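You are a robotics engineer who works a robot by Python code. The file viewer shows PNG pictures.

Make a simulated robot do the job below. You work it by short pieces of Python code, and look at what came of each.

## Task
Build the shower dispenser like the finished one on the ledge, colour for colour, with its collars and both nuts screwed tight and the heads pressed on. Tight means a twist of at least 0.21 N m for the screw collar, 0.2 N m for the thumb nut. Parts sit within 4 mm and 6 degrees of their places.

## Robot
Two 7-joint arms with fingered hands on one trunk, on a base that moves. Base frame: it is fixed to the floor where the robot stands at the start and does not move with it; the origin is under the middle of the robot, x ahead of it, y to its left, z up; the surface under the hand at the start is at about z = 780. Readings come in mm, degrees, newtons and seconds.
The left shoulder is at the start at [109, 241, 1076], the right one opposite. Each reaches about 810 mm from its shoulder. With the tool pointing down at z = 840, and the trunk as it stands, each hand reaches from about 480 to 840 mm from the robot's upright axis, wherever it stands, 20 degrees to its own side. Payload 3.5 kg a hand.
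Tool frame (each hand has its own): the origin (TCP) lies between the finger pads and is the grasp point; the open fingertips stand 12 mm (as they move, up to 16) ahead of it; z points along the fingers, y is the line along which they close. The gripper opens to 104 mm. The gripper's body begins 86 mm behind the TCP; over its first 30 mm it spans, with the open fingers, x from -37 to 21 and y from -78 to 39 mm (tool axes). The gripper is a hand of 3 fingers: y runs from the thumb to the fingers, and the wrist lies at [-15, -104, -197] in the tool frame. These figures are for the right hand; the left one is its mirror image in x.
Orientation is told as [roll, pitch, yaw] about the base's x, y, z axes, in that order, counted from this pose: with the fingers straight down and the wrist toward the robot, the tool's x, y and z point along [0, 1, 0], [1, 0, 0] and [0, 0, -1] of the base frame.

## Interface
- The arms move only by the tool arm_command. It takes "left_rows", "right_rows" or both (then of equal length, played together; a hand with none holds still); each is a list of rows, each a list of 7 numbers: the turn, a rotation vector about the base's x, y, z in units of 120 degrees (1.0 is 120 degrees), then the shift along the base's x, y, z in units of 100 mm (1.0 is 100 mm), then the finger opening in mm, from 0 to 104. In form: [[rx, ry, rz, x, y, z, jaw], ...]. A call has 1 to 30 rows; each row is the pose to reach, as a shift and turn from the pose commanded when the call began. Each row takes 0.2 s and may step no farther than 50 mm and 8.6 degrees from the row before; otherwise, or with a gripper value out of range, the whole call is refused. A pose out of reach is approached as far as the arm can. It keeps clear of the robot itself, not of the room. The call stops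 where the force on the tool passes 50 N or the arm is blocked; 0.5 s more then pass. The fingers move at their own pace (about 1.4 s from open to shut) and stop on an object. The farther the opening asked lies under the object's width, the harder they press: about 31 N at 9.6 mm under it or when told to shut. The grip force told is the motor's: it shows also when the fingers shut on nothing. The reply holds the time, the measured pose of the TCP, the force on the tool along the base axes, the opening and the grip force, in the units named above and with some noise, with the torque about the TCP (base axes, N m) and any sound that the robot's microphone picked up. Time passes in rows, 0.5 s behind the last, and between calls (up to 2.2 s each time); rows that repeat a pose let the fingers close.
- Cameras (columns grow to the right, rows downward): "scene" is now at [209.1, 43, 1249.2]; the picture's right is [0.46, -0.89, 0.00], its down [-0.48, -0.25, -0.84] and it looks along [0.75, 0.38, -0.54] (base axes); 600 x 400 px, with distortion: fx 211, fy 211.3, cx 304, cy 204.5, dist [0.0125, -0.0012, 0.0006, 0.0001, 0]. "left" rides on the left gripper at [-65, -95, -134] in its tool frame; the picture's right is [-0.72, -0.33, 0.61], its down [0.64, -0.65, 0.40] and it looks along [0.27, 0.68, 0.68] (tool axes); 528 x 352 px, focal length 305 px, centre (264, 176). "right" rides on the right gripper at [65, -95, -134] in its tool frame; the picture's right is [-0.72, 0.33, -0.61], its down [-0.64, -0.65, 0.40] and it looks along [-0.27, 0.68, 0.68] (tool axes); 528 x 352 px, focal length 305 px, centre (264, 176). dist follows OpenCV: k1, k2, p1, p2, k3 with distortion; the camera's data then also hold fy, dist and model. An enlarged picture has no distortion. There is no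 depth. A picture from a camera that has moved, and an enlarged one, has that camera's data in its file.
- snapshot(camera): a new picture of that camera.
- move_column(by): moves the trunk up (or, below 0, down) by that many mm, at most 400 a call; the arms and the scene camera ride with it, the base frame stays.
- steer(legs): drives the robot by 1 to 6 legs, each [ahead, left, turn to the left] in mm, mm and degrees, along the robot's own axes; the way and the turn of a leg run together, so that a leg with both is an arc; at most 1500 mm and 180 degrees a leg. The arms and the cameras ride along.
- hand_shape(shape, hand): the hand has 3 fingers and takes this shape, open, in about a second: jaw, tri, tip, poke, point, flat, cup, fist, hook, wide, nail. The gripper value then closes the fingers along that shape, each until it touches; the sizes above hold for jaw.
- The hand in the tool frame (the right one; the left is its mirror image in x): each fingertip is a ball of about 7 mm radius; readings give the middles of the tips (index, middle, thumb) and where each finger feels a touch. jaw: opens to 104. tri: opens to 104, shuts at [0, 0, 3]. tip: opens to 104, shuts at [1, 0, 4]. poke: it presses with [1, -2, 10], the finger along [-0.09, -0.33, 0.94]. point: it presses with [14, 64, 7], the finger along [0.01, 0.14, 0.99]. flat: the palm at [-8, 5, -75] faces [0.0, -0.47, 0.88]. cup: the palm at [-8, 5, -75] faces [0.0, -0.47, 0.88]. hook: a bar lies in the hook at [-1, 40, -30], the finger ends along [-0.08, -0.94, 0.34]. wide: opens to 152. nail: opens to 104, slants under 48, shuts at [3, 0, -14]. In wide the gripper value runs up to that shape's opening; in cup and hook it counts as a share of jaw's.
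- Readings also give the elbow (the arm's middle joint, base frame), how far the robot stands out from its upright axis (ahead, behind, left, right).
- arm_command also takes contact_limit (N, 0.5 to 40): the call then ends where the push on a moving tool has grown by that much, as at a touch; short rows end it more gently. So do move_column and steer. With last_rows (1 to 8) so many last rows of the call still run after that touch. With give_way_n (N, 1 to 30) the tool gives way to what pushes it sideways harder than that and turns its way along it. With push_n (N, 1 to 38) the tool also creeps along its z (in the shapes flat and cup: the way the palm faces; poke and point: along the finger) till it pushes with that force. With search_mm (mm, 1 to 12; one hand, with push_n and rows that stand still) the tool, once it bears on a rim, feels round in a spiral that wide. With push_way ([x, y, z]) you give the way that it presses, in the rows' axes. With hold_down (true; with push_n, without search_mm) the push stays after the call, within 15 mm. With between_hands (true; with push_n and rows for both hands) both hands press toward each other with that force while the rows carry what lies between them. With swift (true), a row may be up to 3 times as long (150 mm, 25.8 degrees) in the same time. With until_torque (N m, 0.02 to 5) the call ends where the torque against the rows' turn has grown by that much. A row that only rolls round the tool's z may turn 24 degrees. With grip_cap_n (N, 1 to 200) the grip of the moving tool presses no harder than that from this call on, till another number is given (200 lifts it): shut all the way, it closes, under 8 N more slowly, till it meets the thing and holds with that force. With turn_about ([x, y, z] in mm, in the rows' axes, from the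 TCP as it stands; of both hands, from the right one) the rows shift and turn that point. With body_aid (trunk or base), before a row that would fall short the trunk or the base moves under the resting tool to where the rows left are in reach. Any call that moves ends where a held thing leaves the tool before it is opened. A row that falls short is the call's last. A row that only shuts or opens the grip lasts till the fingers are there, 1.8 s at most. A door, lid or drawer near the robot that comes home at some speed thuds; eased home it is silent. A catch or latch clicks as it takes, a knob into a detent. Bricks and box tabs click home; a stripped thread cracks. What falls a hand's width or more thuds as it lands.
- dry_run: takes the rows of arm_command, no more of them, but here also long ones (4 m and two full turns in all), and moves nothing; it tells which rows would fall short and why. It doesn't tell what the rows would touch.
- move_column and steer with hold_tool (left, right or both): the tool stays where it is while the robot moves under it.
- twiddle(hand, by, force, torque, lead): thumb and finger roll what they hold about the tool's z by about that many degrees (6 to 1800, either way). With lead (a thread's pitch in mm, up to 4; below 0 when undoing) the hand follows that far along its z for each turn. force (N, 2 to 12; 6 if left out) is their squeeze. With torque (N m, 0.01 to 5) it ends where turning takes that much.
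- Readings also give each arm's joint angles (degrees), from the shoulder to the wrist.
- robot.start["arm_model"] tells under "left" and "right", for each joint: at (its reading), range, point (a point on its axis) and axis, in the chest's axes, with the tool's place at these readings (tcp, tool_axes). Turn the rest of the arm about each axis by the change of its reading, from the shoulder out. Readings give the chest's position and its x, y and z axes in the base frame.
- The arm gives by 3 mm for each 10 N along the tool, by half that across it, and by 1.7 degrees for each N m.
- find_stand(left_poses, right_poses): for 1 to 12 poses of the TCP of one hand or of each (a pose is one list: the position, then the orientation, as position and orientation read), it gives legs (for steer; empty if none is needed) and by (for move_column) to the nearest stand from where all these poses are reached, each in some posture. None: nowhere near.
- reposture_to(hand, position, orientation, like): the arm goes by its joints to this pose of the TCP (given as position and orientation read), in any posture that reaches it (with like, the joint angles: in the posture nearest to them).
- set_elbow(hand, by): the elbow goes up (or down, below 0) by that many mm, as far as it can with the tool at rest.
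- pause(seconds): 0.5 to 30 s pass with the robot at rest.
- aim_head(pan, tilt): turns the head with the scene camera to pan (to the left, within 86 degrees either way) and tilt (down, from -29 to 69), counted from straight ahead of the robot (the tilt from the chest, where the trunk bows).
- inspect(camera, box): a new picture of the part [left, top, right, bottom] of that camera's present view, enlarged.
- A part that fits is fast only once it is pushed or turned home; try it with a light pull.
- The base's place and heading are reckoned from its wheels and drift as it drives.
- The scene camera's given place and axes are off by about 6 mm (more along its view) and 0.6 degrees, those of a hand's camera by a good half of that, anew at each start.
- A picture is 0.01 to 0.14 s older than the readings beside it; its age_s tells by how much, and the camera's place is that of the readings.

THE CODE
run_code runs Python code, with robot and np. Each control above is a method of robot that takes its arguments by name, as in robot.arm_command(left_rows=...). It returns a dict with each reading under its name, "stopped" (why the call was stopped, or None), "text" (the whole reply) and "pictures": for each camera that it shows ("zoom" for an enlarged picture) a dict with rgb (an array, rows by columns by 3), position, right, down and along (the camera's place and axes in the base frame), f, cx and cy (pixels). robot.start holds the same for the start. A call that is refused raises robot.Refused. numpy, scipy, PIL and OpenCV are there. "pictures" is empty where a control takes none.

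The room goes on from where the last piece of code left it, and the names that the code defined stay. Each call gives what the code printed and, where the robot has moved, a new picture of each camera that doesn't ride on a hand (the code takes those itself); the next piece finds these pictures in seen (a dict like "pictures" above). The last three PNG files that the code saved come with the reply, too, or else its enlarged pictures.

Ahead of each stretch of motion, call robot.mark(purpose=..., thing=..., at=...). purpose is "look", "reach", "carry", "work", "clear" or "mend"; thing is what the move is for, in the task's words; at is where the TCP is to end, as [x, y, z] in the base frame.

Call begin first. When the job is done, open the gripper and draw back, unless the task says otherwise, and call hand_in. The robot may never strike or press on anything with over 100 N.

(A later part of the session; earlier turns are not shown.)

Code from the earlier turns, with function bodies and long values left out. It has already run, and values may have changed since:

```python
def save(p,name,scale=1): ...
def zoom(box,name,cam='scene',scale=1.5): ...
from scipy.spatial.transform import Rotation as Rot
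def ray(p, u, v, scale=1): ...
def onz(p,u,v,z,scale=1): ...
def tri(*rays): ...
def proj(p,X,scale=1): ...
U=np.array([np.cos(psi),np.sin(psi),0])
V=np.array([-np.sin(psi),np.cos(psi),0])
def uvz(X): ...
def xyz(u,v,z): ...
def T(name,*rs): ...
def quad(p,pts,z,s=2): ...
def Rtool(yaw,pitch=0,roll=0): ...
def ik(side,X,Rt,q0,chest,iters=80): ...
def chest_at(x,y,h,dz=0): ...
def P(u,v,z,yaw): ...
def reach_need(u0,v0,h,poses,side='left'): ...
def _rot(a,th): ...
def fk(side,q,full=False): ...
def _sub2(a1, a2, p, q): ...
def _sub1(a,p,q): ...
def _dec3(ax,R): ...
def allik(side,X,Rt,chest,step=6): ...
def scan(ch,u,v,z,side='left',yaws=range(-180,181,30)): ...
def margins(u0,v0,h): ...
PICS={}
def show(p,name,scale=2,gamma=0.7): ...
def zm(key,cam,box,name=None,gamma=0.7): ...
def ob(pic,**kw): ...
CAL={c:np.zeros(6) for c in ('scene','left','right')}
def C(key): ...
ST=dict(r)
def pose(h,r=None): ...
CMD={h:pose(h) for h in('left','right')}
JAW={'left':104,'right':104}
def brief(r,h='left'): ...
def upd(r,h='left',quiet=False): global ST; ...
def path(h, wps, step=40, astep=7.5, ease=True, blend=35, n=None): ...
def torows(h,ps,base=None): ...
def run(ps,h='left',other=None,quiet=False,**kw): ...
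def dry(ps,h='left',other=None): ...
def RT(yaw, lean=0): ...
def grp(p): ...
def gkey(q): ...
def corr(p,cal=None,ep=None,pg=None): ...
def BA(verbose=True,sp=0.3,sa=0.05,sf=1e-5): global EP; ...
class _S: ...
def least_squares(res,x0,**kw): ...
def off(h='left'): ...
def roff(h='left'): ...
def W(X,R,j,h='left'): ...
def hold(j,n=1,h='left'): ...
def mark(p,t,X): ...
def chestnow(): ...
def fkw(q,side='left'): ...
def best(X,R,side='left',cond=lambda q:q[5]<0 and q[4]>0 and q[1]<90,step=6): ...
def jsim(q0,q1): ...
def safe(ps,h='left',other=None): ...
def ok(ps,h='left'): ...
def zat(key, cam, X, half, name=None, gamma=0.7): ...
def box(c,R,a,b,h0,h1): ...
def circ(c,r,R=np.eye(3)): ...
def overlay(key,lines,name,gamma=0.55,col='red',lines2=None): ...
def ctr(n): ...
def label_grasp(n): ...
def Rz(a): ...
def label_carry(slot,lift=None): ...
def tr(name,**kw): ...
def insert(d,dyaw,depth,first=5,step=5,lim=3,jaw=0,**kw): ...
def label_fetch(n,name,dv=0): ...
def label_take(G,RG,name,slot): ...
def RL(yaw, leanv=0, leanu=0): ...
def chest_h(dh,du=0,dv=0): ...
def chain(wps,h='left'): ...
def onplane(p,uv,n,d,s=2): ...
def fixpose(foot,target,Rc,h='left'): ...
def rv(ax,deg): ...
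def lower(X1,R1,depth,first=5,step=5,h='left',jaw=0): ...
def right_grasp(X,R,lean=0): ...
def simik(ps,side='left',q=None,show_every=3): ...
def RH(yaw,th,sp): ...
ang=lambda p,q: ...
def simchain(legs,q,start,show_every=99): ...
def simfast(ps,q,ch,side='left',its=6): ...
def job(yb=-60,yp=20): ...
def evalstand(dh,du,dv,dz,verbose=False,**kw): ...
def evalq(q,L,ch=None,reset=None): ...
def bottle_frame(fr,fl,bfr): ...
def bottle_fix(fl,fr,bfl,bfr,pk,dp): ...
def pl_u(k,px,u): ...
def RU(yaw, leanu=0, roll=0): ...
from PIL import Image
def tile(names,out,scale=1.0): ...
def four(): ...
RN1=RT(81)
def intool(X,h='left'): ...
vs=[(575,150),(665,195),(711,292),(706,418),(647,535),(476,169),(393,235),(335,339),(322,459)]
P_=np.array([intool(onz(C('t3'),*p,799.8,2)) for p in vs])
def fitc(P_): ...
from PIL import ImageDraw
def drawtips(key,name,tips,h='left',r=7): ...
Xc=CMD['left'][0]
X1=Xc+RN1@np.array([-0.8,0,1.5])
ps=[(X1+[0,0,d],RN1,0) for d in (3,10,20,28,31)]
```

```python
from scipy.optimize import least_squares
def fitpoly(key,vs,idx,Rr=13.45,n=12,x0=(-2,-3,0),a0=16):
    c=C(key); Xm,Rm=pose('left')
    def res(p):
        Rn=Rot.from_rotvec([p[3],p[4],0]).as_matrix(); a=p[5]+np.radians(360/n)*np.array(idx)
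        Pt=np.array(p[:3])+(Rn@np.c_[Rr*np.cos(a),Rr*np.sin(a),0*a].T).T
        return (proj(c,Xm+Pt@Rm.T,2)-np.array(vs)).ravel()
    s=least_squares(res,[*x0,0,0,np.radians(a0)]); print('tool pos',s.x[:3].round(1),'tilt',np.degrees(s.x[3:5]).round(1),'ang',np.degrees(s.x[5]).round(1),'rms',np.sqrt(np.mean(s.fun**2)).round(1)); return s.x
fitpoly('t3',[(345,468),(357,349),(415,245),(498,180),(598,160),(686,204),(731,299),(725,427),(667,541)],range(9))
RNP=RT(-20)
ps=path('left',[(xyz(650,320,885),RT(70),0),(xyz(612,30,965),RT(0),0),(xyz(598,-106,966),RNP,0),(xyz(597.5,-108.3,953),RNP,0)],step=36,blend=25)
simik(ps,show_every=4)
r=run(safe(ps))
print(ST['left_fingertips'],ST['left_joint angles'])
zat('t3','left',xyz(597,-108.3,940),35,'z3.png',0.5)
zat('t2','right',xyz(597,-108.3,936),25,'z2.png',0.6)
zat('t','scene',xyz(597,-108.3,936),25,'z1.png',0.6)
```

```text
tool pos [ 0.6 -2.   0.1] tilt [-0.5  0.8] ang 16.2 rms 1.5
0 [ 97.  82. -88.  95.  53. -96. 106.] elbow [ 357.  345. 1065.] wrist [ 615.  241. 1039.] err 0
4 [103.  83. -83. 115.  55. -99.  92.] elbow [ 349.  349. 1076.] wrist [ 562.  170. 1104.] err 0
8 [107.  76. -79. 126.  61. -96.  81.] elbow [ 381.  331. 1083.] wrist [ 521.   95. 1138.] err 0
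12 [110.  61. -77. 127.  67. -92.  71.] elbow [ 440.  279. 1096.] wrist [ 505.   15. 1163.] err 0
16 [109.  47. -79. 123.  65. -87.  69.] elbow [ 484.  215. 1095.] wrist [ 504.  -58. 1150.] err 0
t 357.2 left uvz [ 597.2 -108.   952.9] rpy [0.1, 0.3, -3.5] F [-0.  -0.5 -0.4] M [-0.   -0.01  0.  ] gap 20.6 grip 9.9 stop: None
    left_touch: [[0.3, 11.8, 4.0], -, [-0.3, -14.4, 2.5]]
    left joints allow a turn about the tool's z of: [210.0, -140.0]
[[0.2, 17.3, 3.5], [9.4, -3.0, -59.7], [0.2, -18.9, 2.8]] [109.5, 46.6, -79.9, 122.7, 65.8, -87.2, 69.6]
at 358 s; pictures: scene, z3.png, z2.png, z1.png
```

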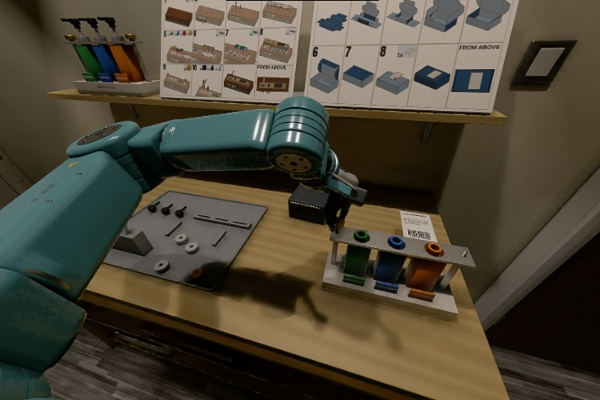

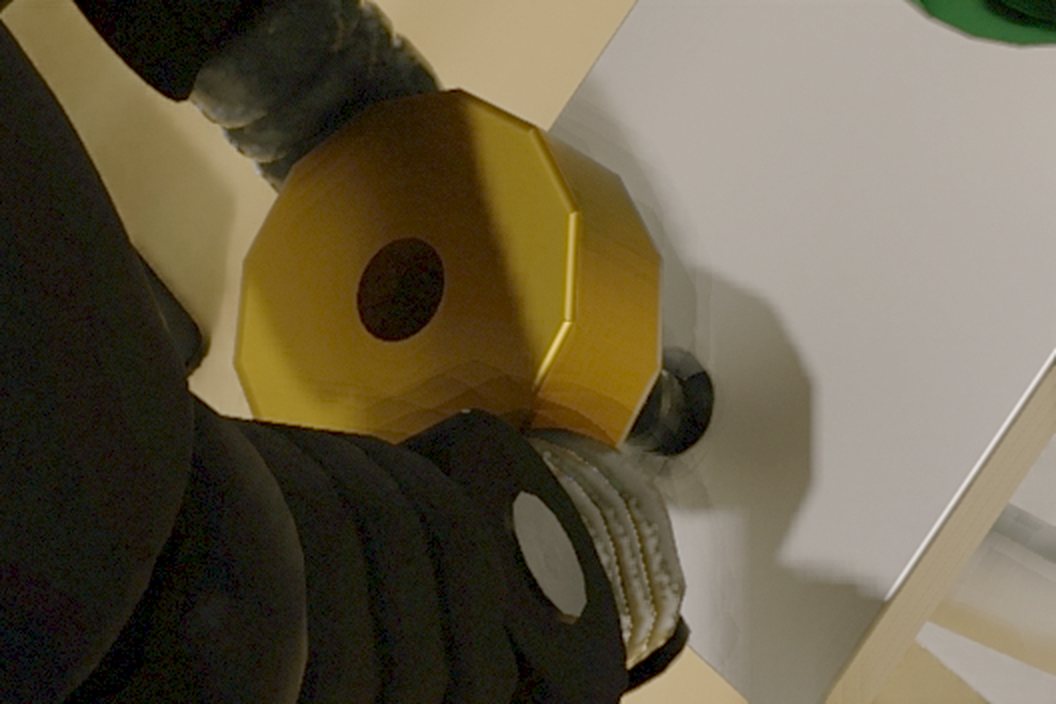

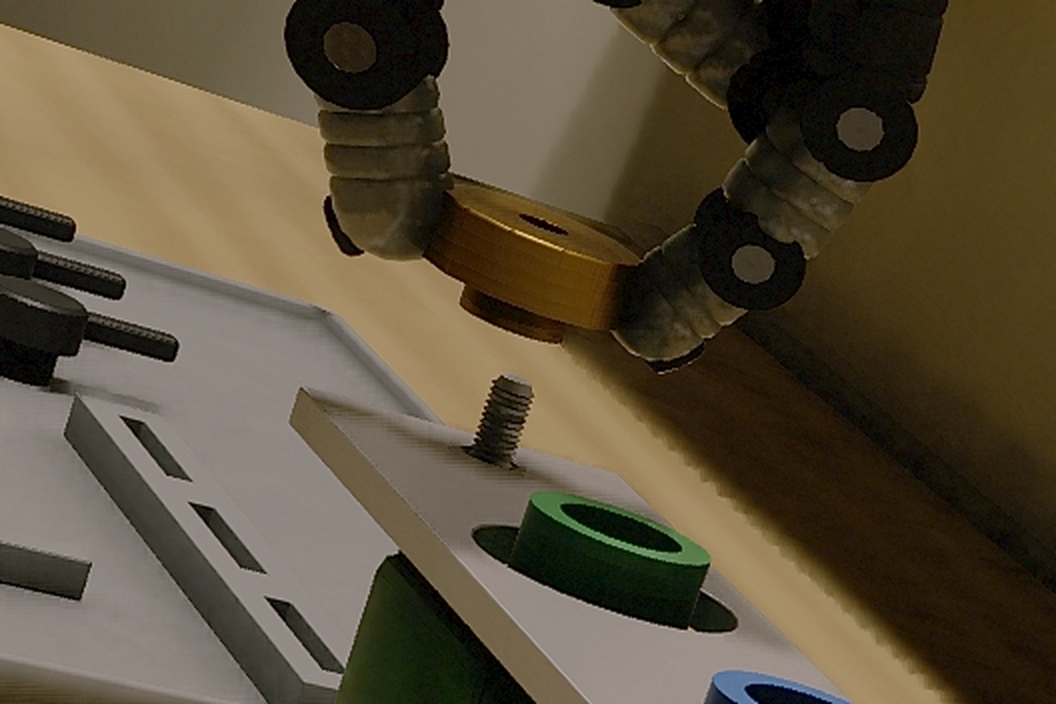

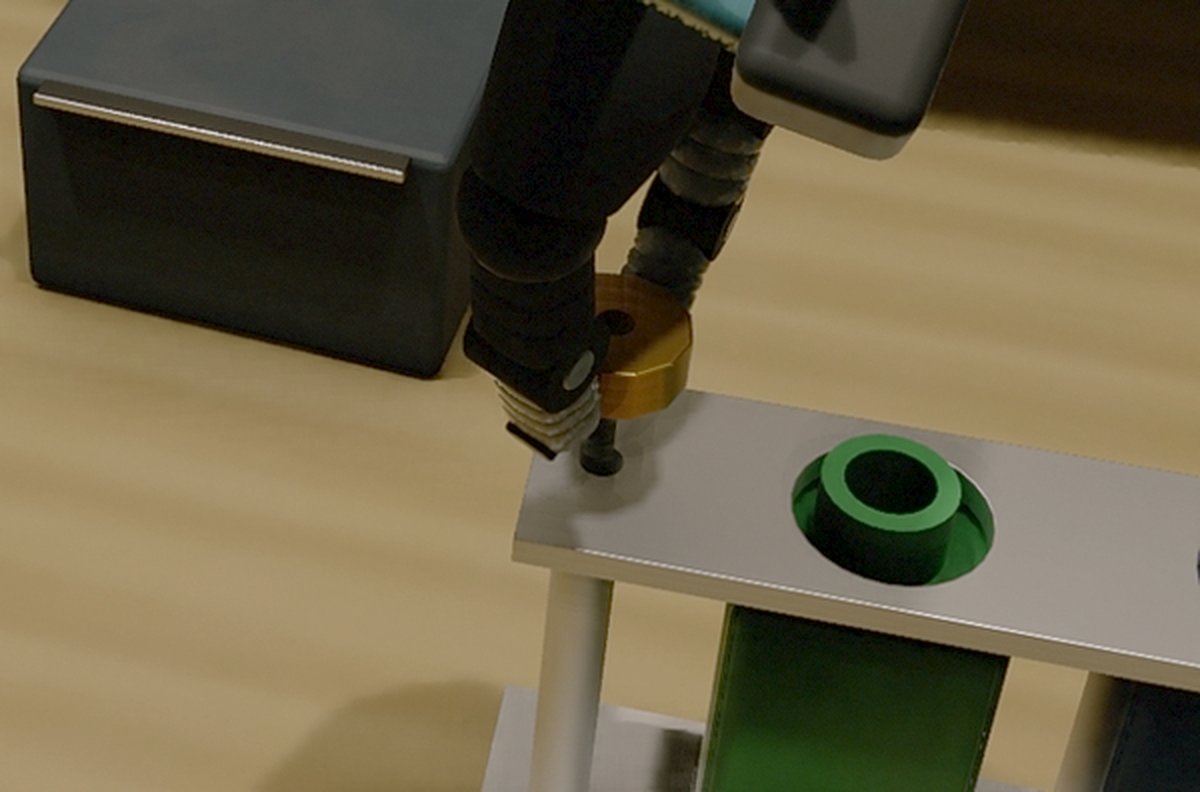

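```python
n=tr('nut',t=(613,322),t2=(544,224)); s=tr('studbase',t=(599,461),t2=(493,460))
print('tip',uvz(onz(C('t2'),514,379,931.5,2)))
n3=tr('nut L+R',t3=(401,289),t2=(544,224)); s3=tr('stud L+R',t3=(670,404),t2=(493,460))
fitpoly('t3',[(234,363),(245,260),(298,165),(372,106),(457,90),(536,127),(578,211),(572,322),(536,390)][:8],range(8))
def latoff(key,pa,pb,X):
    # horizontal offset, across the line of sight, of the vertical lines through two image points
    c=C(key); out=[]
    for p in (pa,pb):
        o,d=ray(c,*p,2); d2=d[:2]/np.linalg.norm(d[:2]); out.append(np.cross(d2,(X-o)[:2]))
    nrm=np.array([-d2[1],d2[0],0]); print(key,'target-part =',round(float(out[0]-out[1]),2),'along',uvz(nrm).round(2)); return (out[0]-out[1]),uvz(nrm)[:2]
latoff('t',(613,322),(599,461),n);latoff('t2',(544,224),(514,379),n);latoff('t2',(512,317),(514,379),n);latoff('t2',(544,224),(493,460),n);latoff('t3',(401,289),(670,404),n)
```

```text
nut [ 593.89 -109.06  955.16] [0.7, 0.7]
studbase [ 597.01 -109.15  919.8 ] [0.5, 0.5]
tip [ 596.54 -107.53  931.5 ]
nut L+R [ 594.8  -108.48  955.35] [1.4, 1.4]
stud L+R [ 597.73 -108.77  919.86] [1.1, 1.1]
tool pos [ 0.   0.9 -0.6] tilt [0.5 0.5] ang 15.9 rms 1.2
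t target-part = -0.29 along [-0.08  1.    0.  ]
t2 target-part = -2.41 along [-0.94  0.34  0.  ]
t2 target-part = -2.65 along [-0.94  0.34  0.  ]
t2 target-part = -3.05 along [-0.94  0.34  0.  ]
t3 target-part = -0.81 along [-0.22  0.98  0.  ]
at 358 s; pictures: none, as the robot has not moved
```

```python
def nudge(du,dv,dz,h='left',n=3,jaw=0,Rc=None,**kw):
    Xc,Rcm=CMD[h]; d=du*U+dv*V+np.array([0,0,dz]); Rc=np.eye(3) if Rc is None else Rc; rv_=Rot.from_matrix(Rc).as_rotvec()
    ss={2:(0.6,1),3:(0.45,0.85,1),4:(0.3,0.65,0.9,1)}[n]
    return run(safe([(Xc+d*s,Rot.from_rotvec(rv_*s).as_matrix()@Rcm,jaw) for s in ss],h),h,**kw)
r=nudge(2.9,-0.15,-5)
zat('t3','left',xyz(597,-108.3,940),35,'z3.png',0.5)
zat('t2','right',xyz(597,-108.3,936),25,'z2.png',0.6)
zat('t','scene',xyz(597,-108.3,936),25,'z1.png',0.5)
```

```text
t 361.4 left uvz [ 601.7 -109.3  947. ] rpy [0.0, 0.3, -3.5] F [ 0.5 -0.7 -1. ] M [-0.    0.02 -0.03] gap 20.6 grip 10.1 stop: None
    left_touch: [[-0.1, 12.0, 4.1], -, [0.3, -14.5, 3.2]]
    left joints allow a turn about the tool's z of: [210.0, -140.0]
at 363 s; pictures: scene, z3.png, z2.png, z1.png
```

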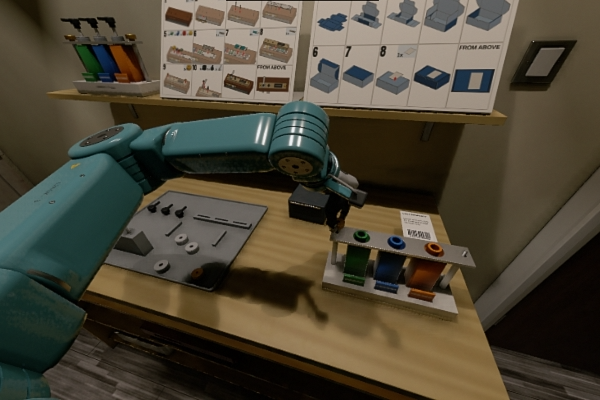

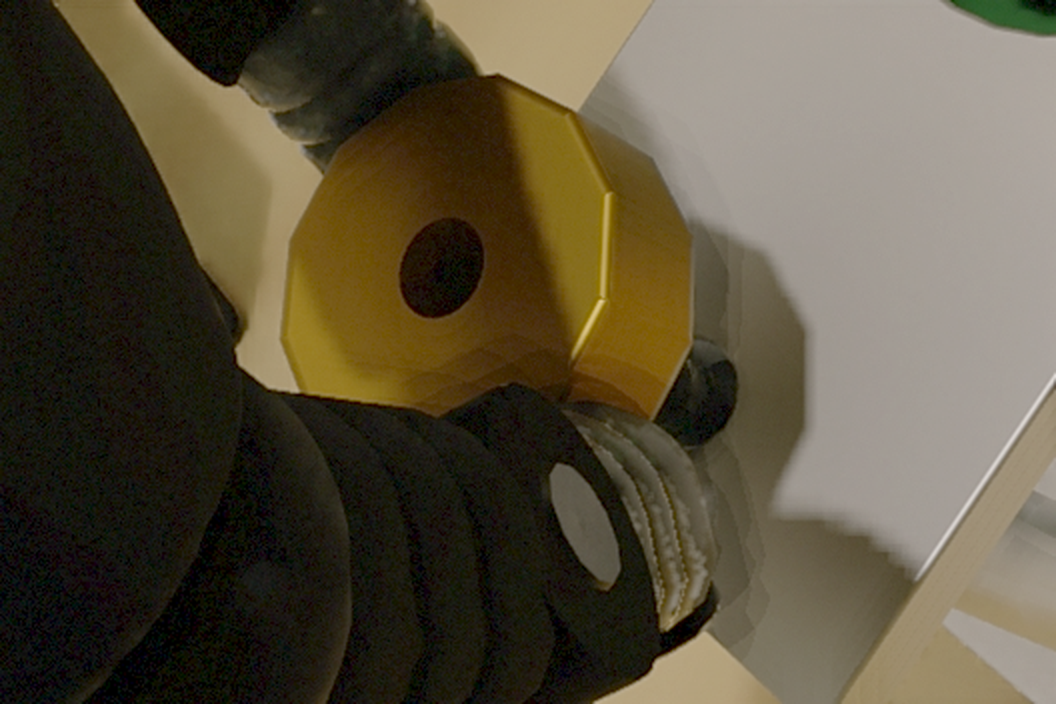

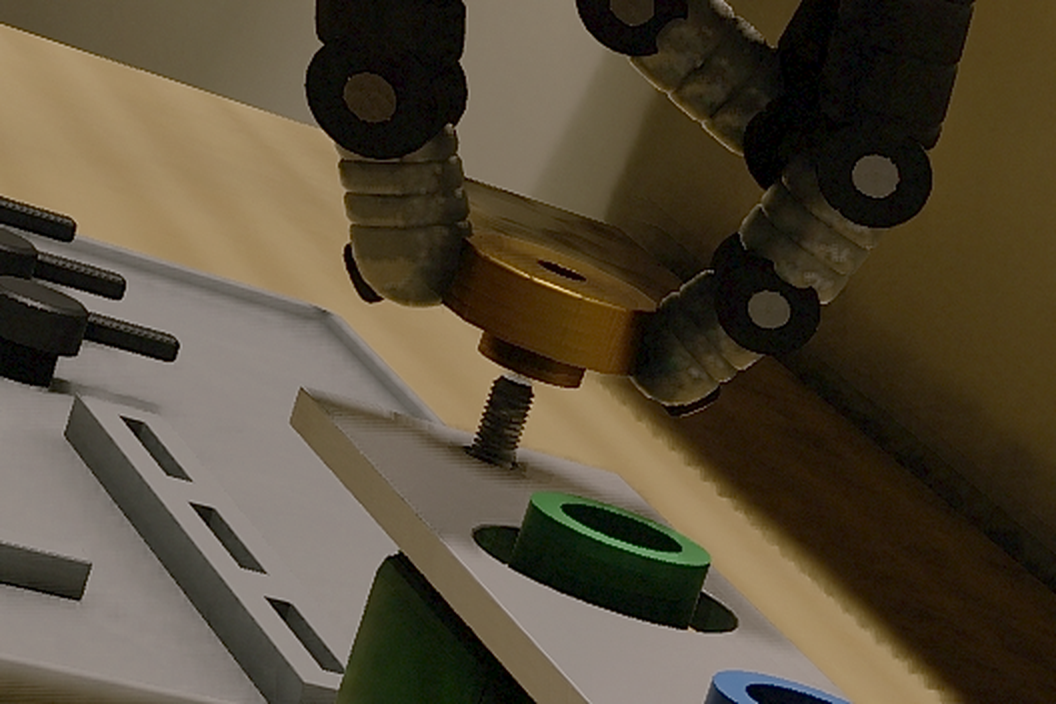

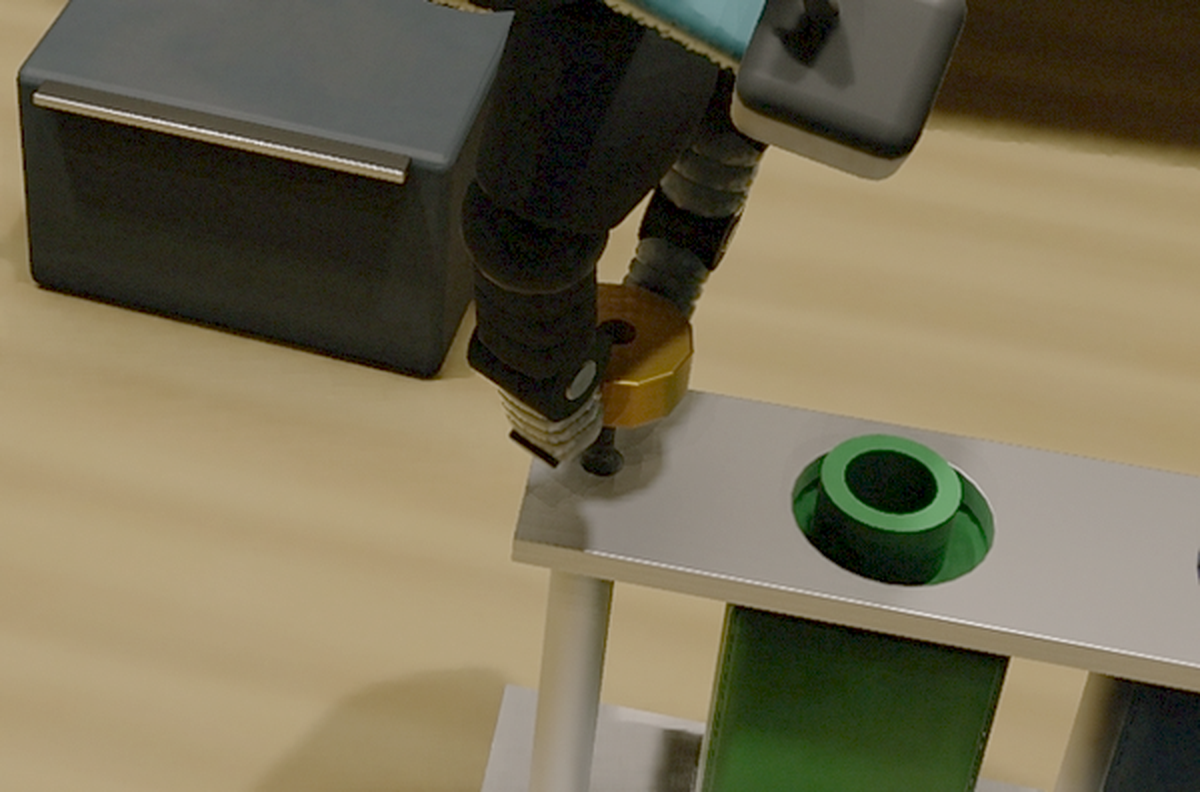

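```python
n=tr('nut',t=(615,332),t2=(562,270)); s=tr('studbase',t=(599,461),t2=(493,460))
latoff('t',(615,332),(599,461),n);latoff('t2',(562,270),(514,379),n);latoff('t2',(531,364),(514,379),n);latoff('t2',(562,270),(493,460),n)
```

```text
nut [ 597.9  -109.29  949.62] [0.6, 0.6]
studbase [ 596.96 -109.15  919.82] [0.5, 0.5]
t target-part = 0.23 along [-0.08  1.    0.  ]
t2 target-part = 1.53 along [-0.94  0.34  0.  ]
t2 target-part = 1.47 along [-0.94  0.34  0.  ]
t2 target-part = 0.9 along [-0.94  0.34  0.  ]
at 363 s; pictures: none, as the robot has not moved
```

```python
Xc,Rcm=CMD['left']; X1=Xc-0.9*U+0.2*V
ps=[(X1+[0,0,-d],Rcm,0) for d in (1,2.5,4,5.5,7,9,11)]
r=run(safe(ps),contact_limit=2.5)
zat('t3','left',xyz(597,-108.3,940),35,'z3.png',0.5)
zat('t2','right',xyz(597,-108.3,936),25,'z2.png',0.6)
zat('t','scene',xyz(597,-108.3,936),25,'z1.png',0.5)
```

```text
t 366.4 left uvz [ 600.3 -107.9  937.7] rpy [0.0, 0.3, -3.5] F [-0.1  2.7 -0.3] M [-0.03 -0.    0.01] gap 20.5 grip 9.5 stop: None
    left_touch: [[0.4, 12.0, 3.6], -, [0.6, -14.2, 3.3]]
    left joints allow a turn about the tool's z of: [210.0, -140.0]
at 368 s; pictures: scene, z3.png, z2.png, z1.png
```

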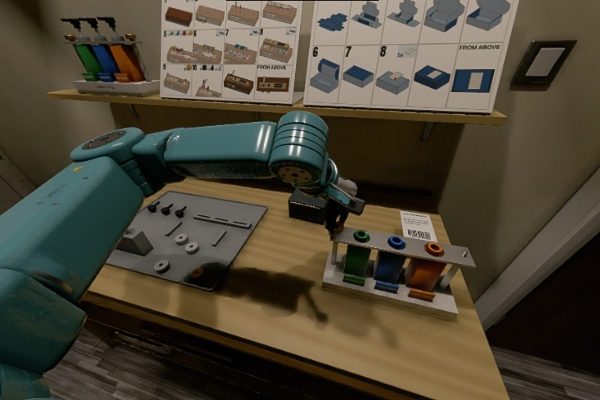

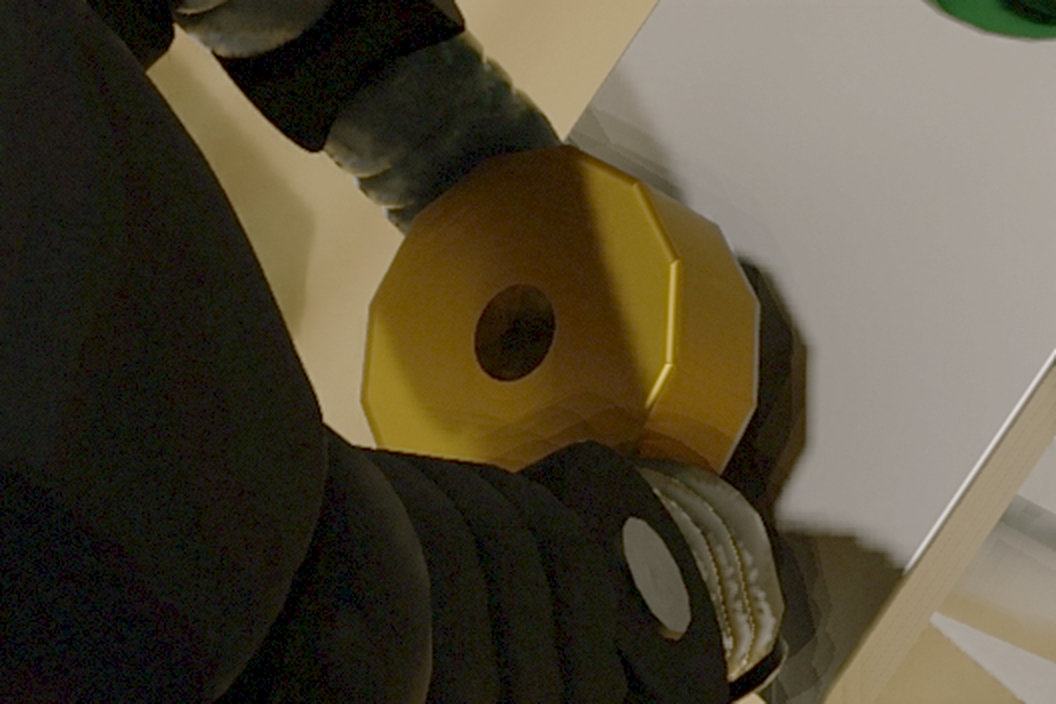

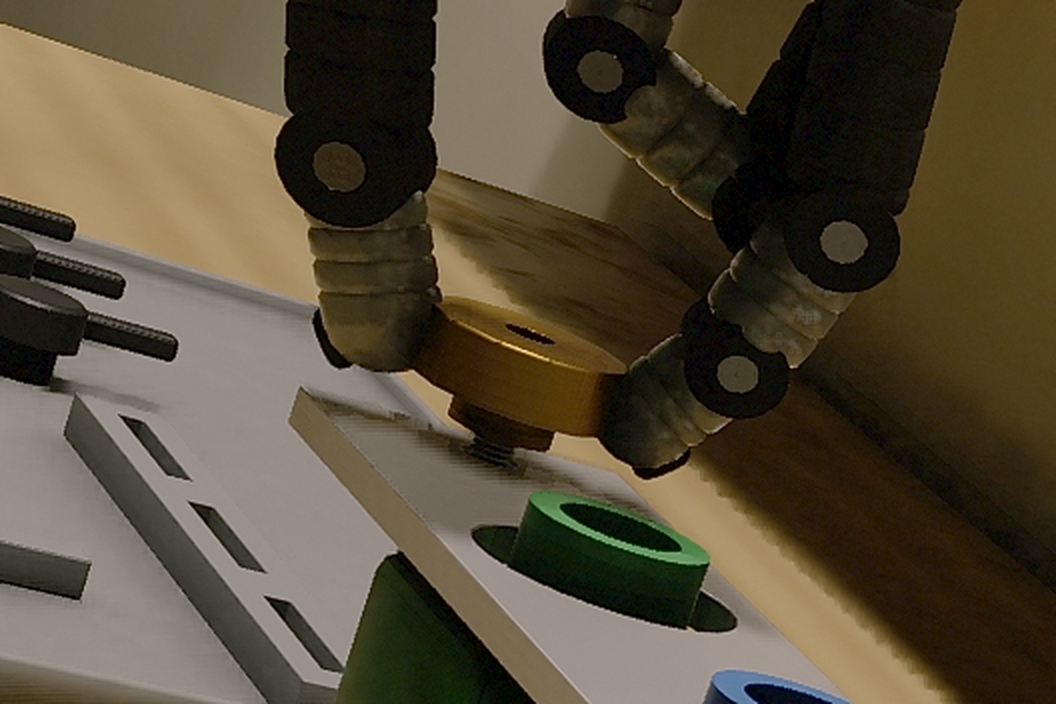

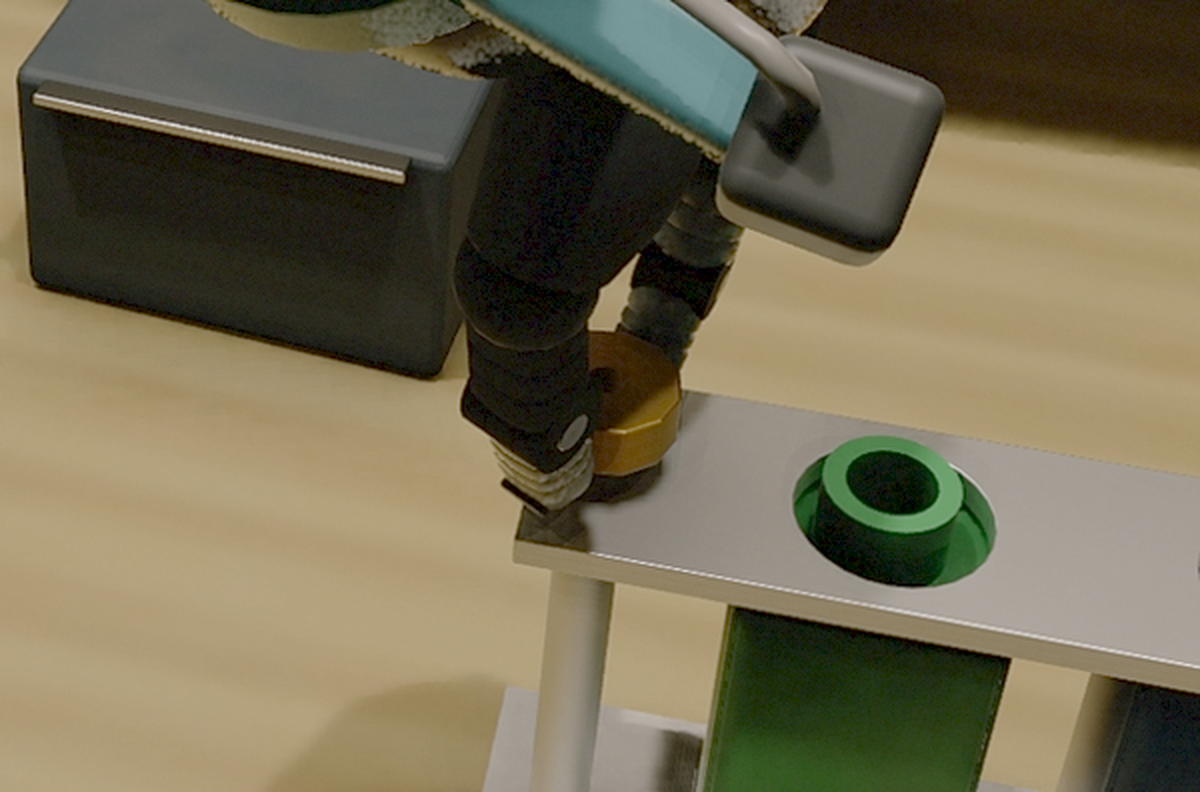

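```python
Xc,Rcm=CMD['left']; X1=Xc+0.5*V
ps=[(X1+[0,0,-d],Rcm,0) for d in (1,2,3,4,5,6,7)]
r=run(safe(ps),contact_limit=2.5)
zat('t2','right',xyz(597,-108.3,936),25,'z2.png',0.6)
print(uvz(onz(C('t2'),530,334,940,2)))
```

```text
t 371.3 left uvz [ 600.4 -107.8  937.5] rpy [0.0, 0.2, -3.5] F [-0.1  0.9  2.1] M [-0.04  0.01  0.03] gap 20.5 grip 10.5 stop: stopped in row 3 (left hand): the force on the tool changed by as much as was asked; the commanded pose now lies on the row's line, as far along as the tool got
    left_touch: [[0.3, 11.7, 4.1], -, [-0.3, -13.7, 3.2]]
    left joints allow a turn about the tool's z of: [210.0, -140.0]
    stopped in row 3 (left hand): the force on the tool changed by as much as was asked; the commanded pose now lies on the row's line, as far along as the tool got
[ 593.96 -115.11  940.  ]
at 371 s; pictures: scene, z2.png
```

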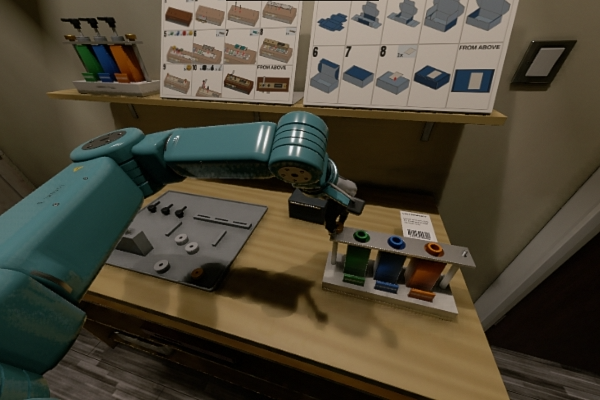

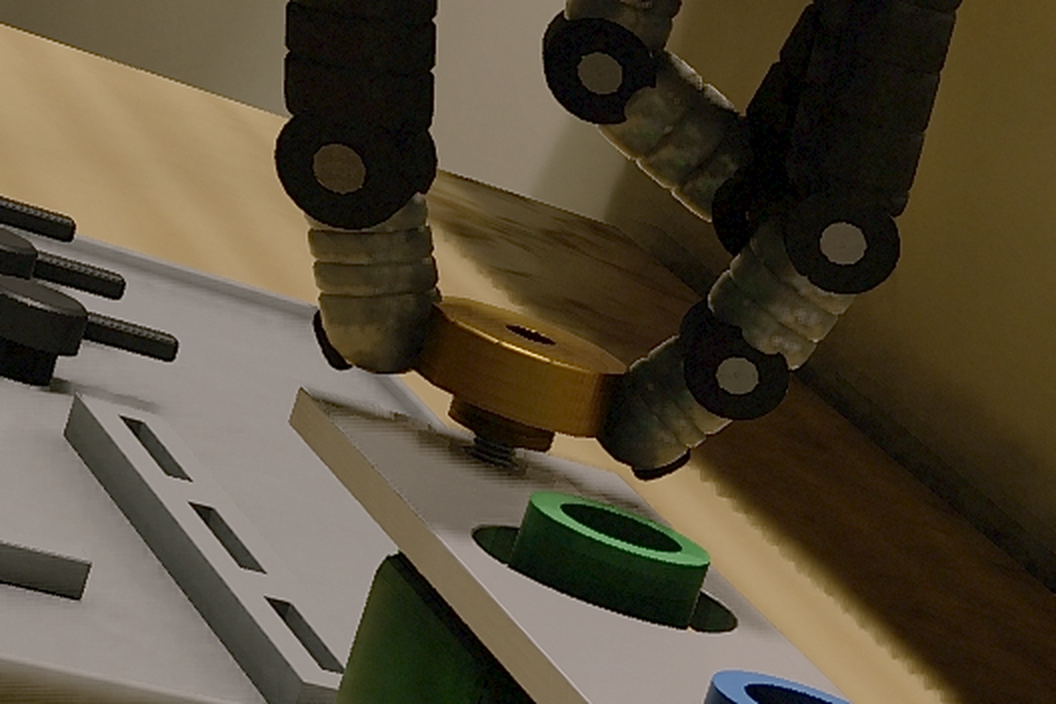

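```python
mark('work','thumb nut',pose('left')[0]-[0,0,5])
r=robot.twiddle(hand='left',by=360,force=6,torque=0.28,lead=1.5); upd(r)
CMD['left']=pose('left')
print(ST['left_fingertips'])
zat('t3','left',xyz(597,-108.3,938),35,'z3.png',0.5)
zat('t2','right',xyz(597,-108.3,936),25,'z2.png',0.6)
```

```text
t 395.9 left uvz [ 600.  -107.   935.9] rpy [0.0, 0.3, -3.5] F [ 0.9 -0.2  0.3] M [-0.01  0.05  0.02] gap 30.5 grip 0.0 stop: None
    fingers rolled: 362.0
    strokes: 12
[[0.5, 20.9, 4.5], [7.6, -3.7, -52.3], [-1.0, -24.3, 2.6]]
at 397 s; pictures: scene, z3.png, z2.png
```

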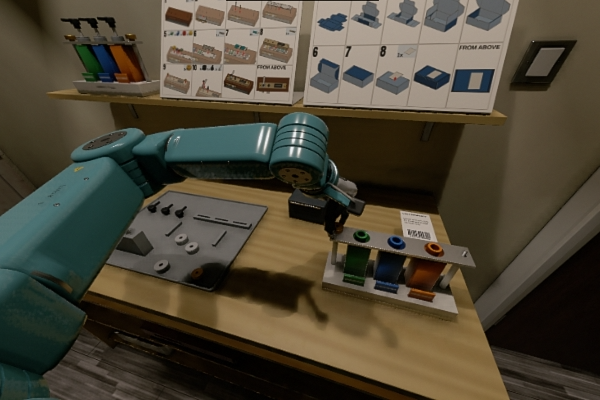

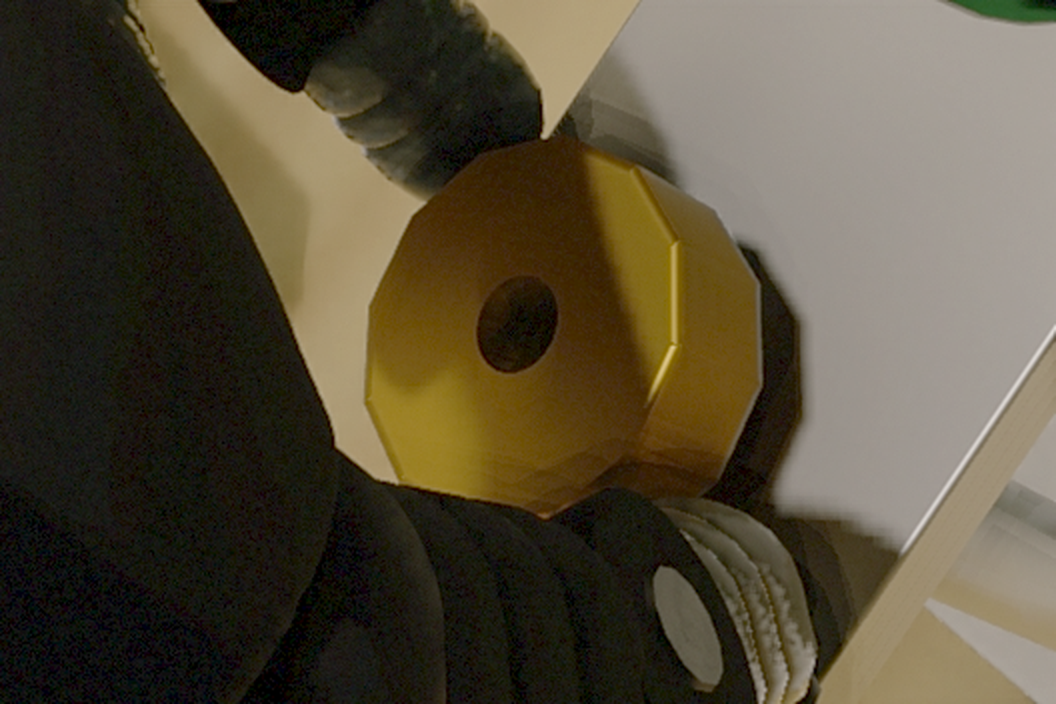

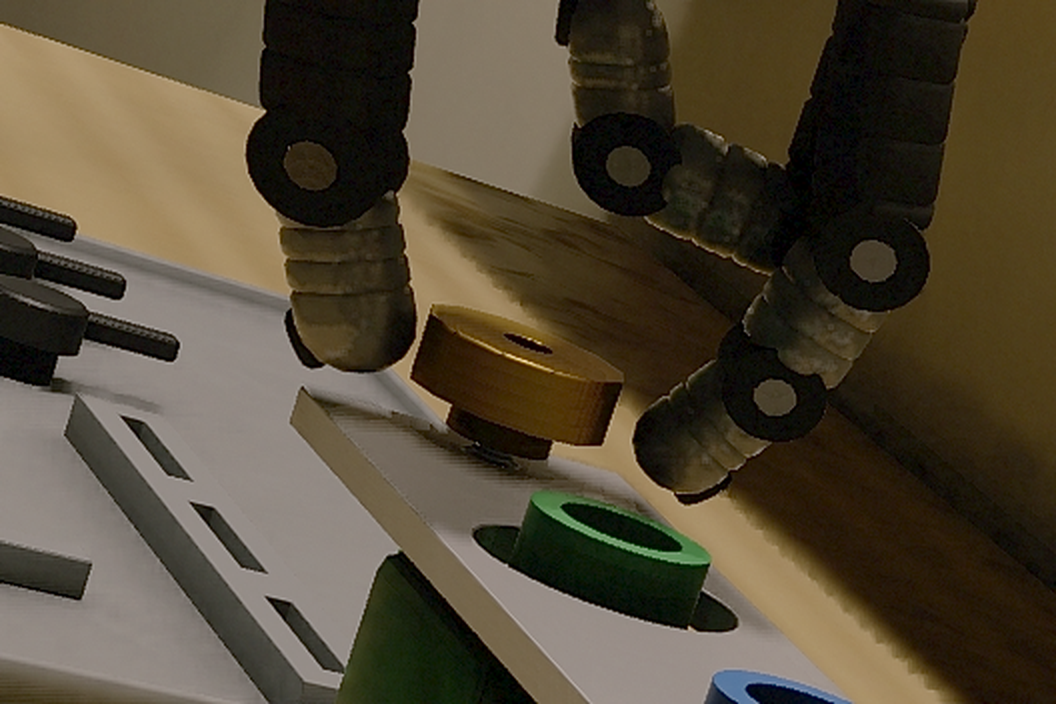

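```python
r=robot.twiddle(hand='left',by=1400,force=6,torque=0.28,lead=1.25); upd(r)
CMD['left']=pose('left')
print(ST['left_fingertips'])
zat('t3','left',xyz(597,-108.3,936),35,'z3.png',0.5)
zat('t2','right',xyz(597,-108.3,936),25,'z2.png',0.6)
```

```text
t 474.1 left uvz [ 612.9 -126.4  934.2] rpy [1.3, -0.7, -85.3] F [ 1.7 -6.3 -2.5] M [ 0.01 -0.    0.01] gap 0.4 grip 20.3 stop: the grip shut on nothing
    left_mean force: [6.51, -3.84, -0.14]
    right_mean force: [0.15, -0.16, 0.18]
    fingers rolled: 982.0
    strokes: 26
    stopped: the grip shut on nothing
[[-2.3, -3.9, 1.1], [8.5, -1.4, -58.6], [6.6, -1.0, -0.9]]
at 475 s; pictures: scene, z3.png, z2.png
```

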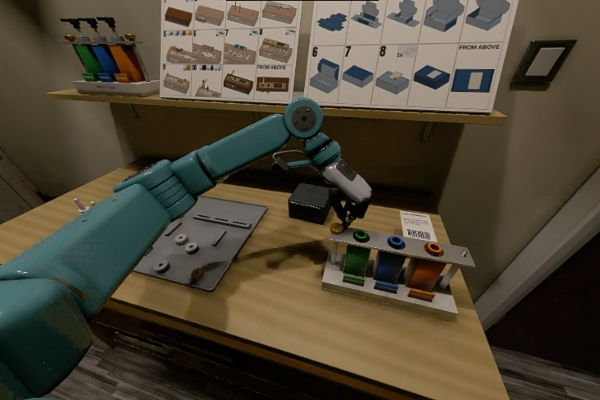

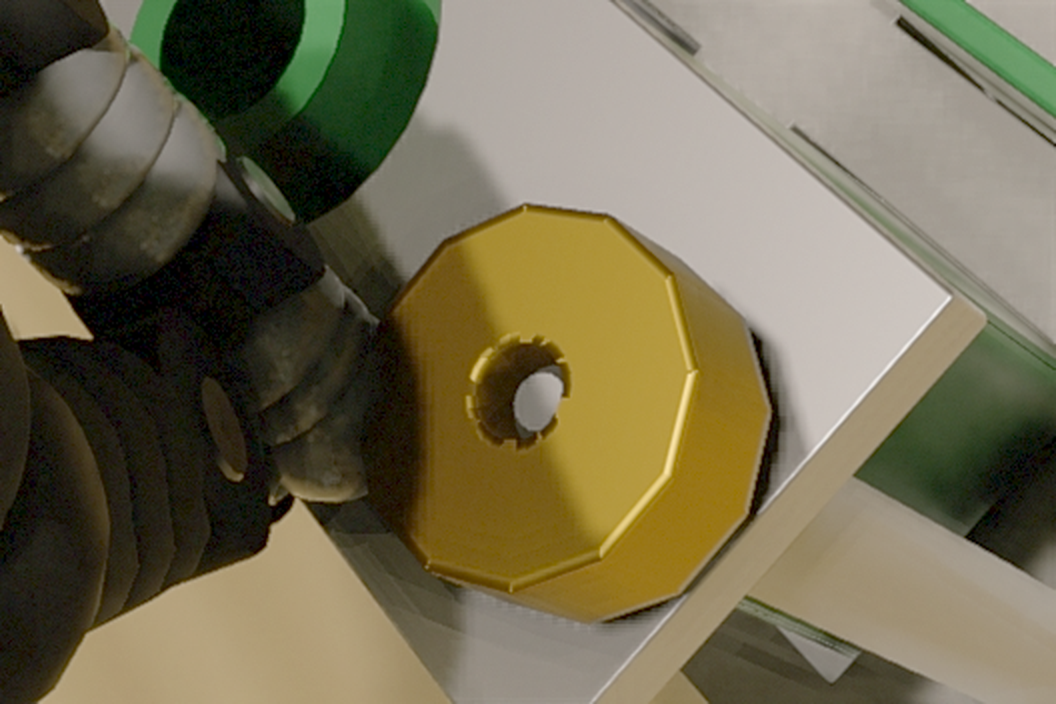

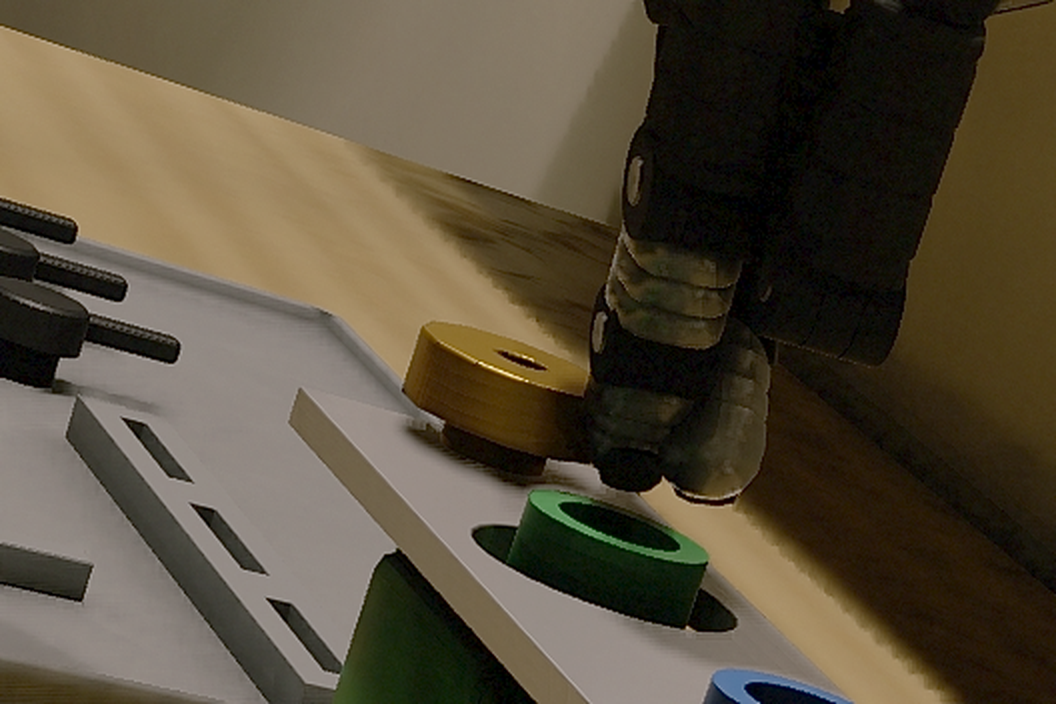

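```python
AXL=xyz(599.2,-107.1,0)
def onaxis(AX,R,z,c=(2.2,-0.5)):
    X=AX-R@np.array([c[0],c[1],0.]); X[2]=z; return X
Xc,Rcm=CMD['left']; JAW['left']=0
RJ=RT(-25)
mark('mend','thumb nut',onaxis(AXL,RJ,934.3))
ps=path('left',[(Xc+1.5*U-2*V+[0,0,20],Rcm,0),(onaxis(AXL,RJ,953),RJ,30)],step=25,astep=8,blend=12)
r=run(safe(ps))
upd(robot.hand_shape(shape='jaw',hand='left')); JAW['left']=104
ps=[(onaxis(AXL,RJ,z),RJ,j) for z,j in[(953,70),(952,50),(949,42),(943,42),(938,42),(935.5,42)]]
r=run(safe(ps))
print(ST['left_fingertips'])
zat('t3','left',xyz(597,-108.3,934),35,'z3.png',0.5)
zat('t2','right',xyz(597,-108.3,936),25,'z2.png',0.6)
```

```text
t 478.0 left uvz [ 599.6 -105.7  953.5] rpy [0.0, -0.1, -8.5] F [ 0.5 -0.4  0.7] M [-0.04  0.05  0.  ] gap 28.3 grip 0.2 stop: None
    left joints allow a turn about the tool's z of: [200.0, -140.0]
t 479.0 left uvz [ 599.6 -105.9  953.4] rpy [0.1, -0.1, -8.6] F [-0.4 -0.3 -0.4] M [0.01 0.01 0.  ] gap 96.4 grip 0.1 stop: None
t 481.2 left uvz [ 600.4 -106.   935.6] rpy [0.1, 0.0, -8.6] F [ 0.2 -0.4 -0.5] M [-0.04 -0.02  0.01] gap 42.1 grip 0.1 stop: None
    left joints allow a turn about the tool's z of: [210.0, -140.0]
[[-7.0, 28.1, 4.0], [11.0, 27.5, 3.7], [0.0, -28.8, 2.9]]
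at 482 s; pictures: scene, z3.png, z2.png
```

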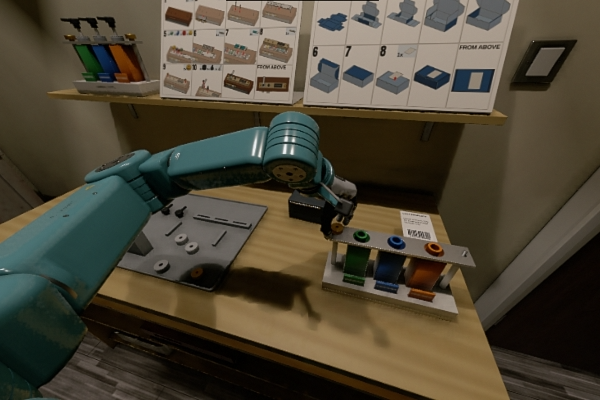

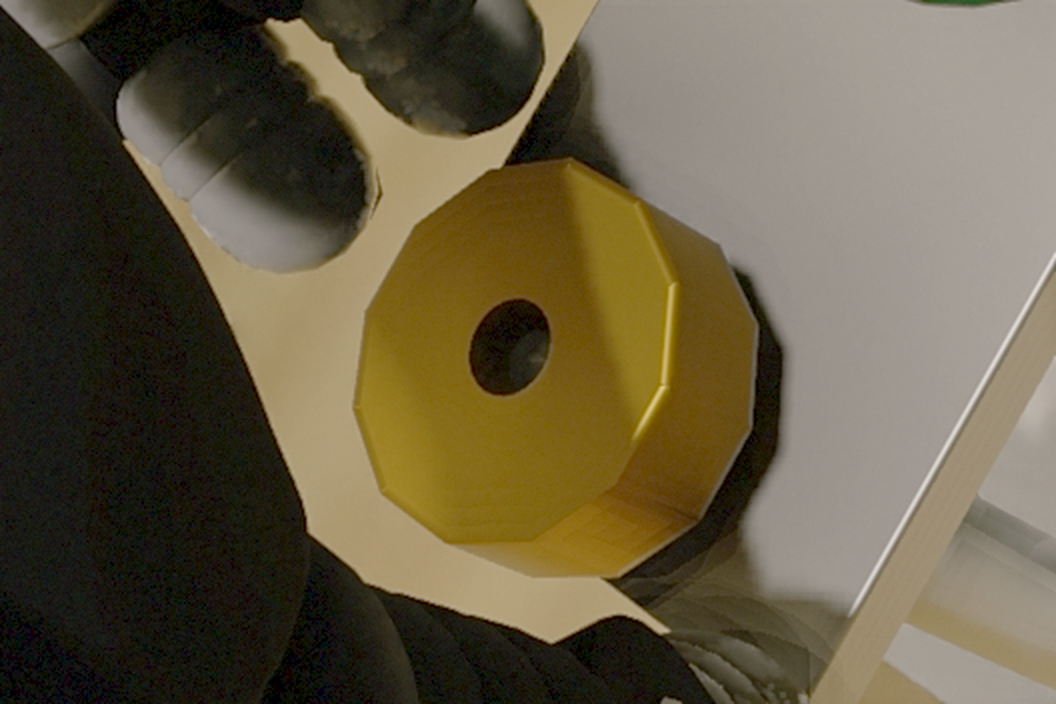

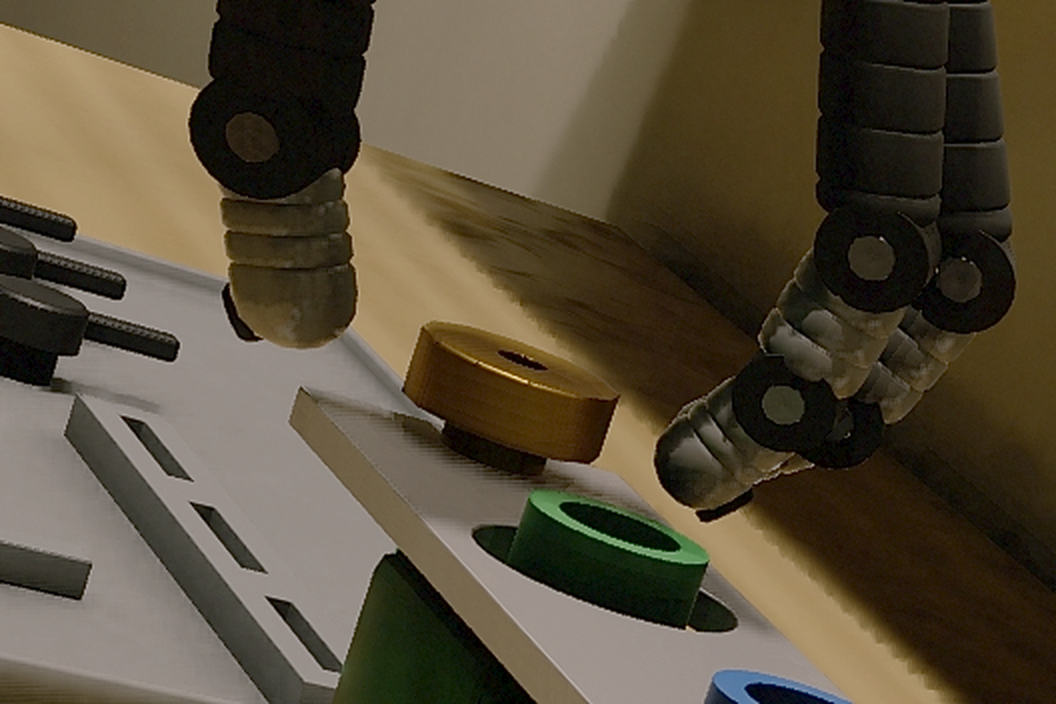

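```python
vsA=[(355,406),(366,312),(416,226),(491,170),(571,159),(640,200),(677,284),(668,386),(618,479),(534,542),(445,542),(381,494)]
p=fitpoly('t3',vsA,range(12))
r=robot.inspect(camera='left',box=[200.,100.,320.,180.]); print(r.keys()); z=r['pictures']['zoom']; print({k:v for k,v in z.items() if k!='rgb'})
```

```text
tool pos [-1.9  0.1  3. ] tilt [0. 0.] ang 18.6 rms 1.5
dict_keys(['stopped', 'text', '4.40 times; it has an f, cx and cy of its own', 'pictures'])
{'position': array([ 501. ,   15.9, 1068.5]), 'right': array([-0.43, -0.66, -0.61]), 'down': array([-0.55,  0.73, -0.4 ]), 'along': array([ 0.72,  0.16, -0.68]), 'f': 1341.9, 'cx': 281.6, 'cy': 334.4, 'age_s': 0.023}
at 484 s; pictures: 766_zoom.png
```

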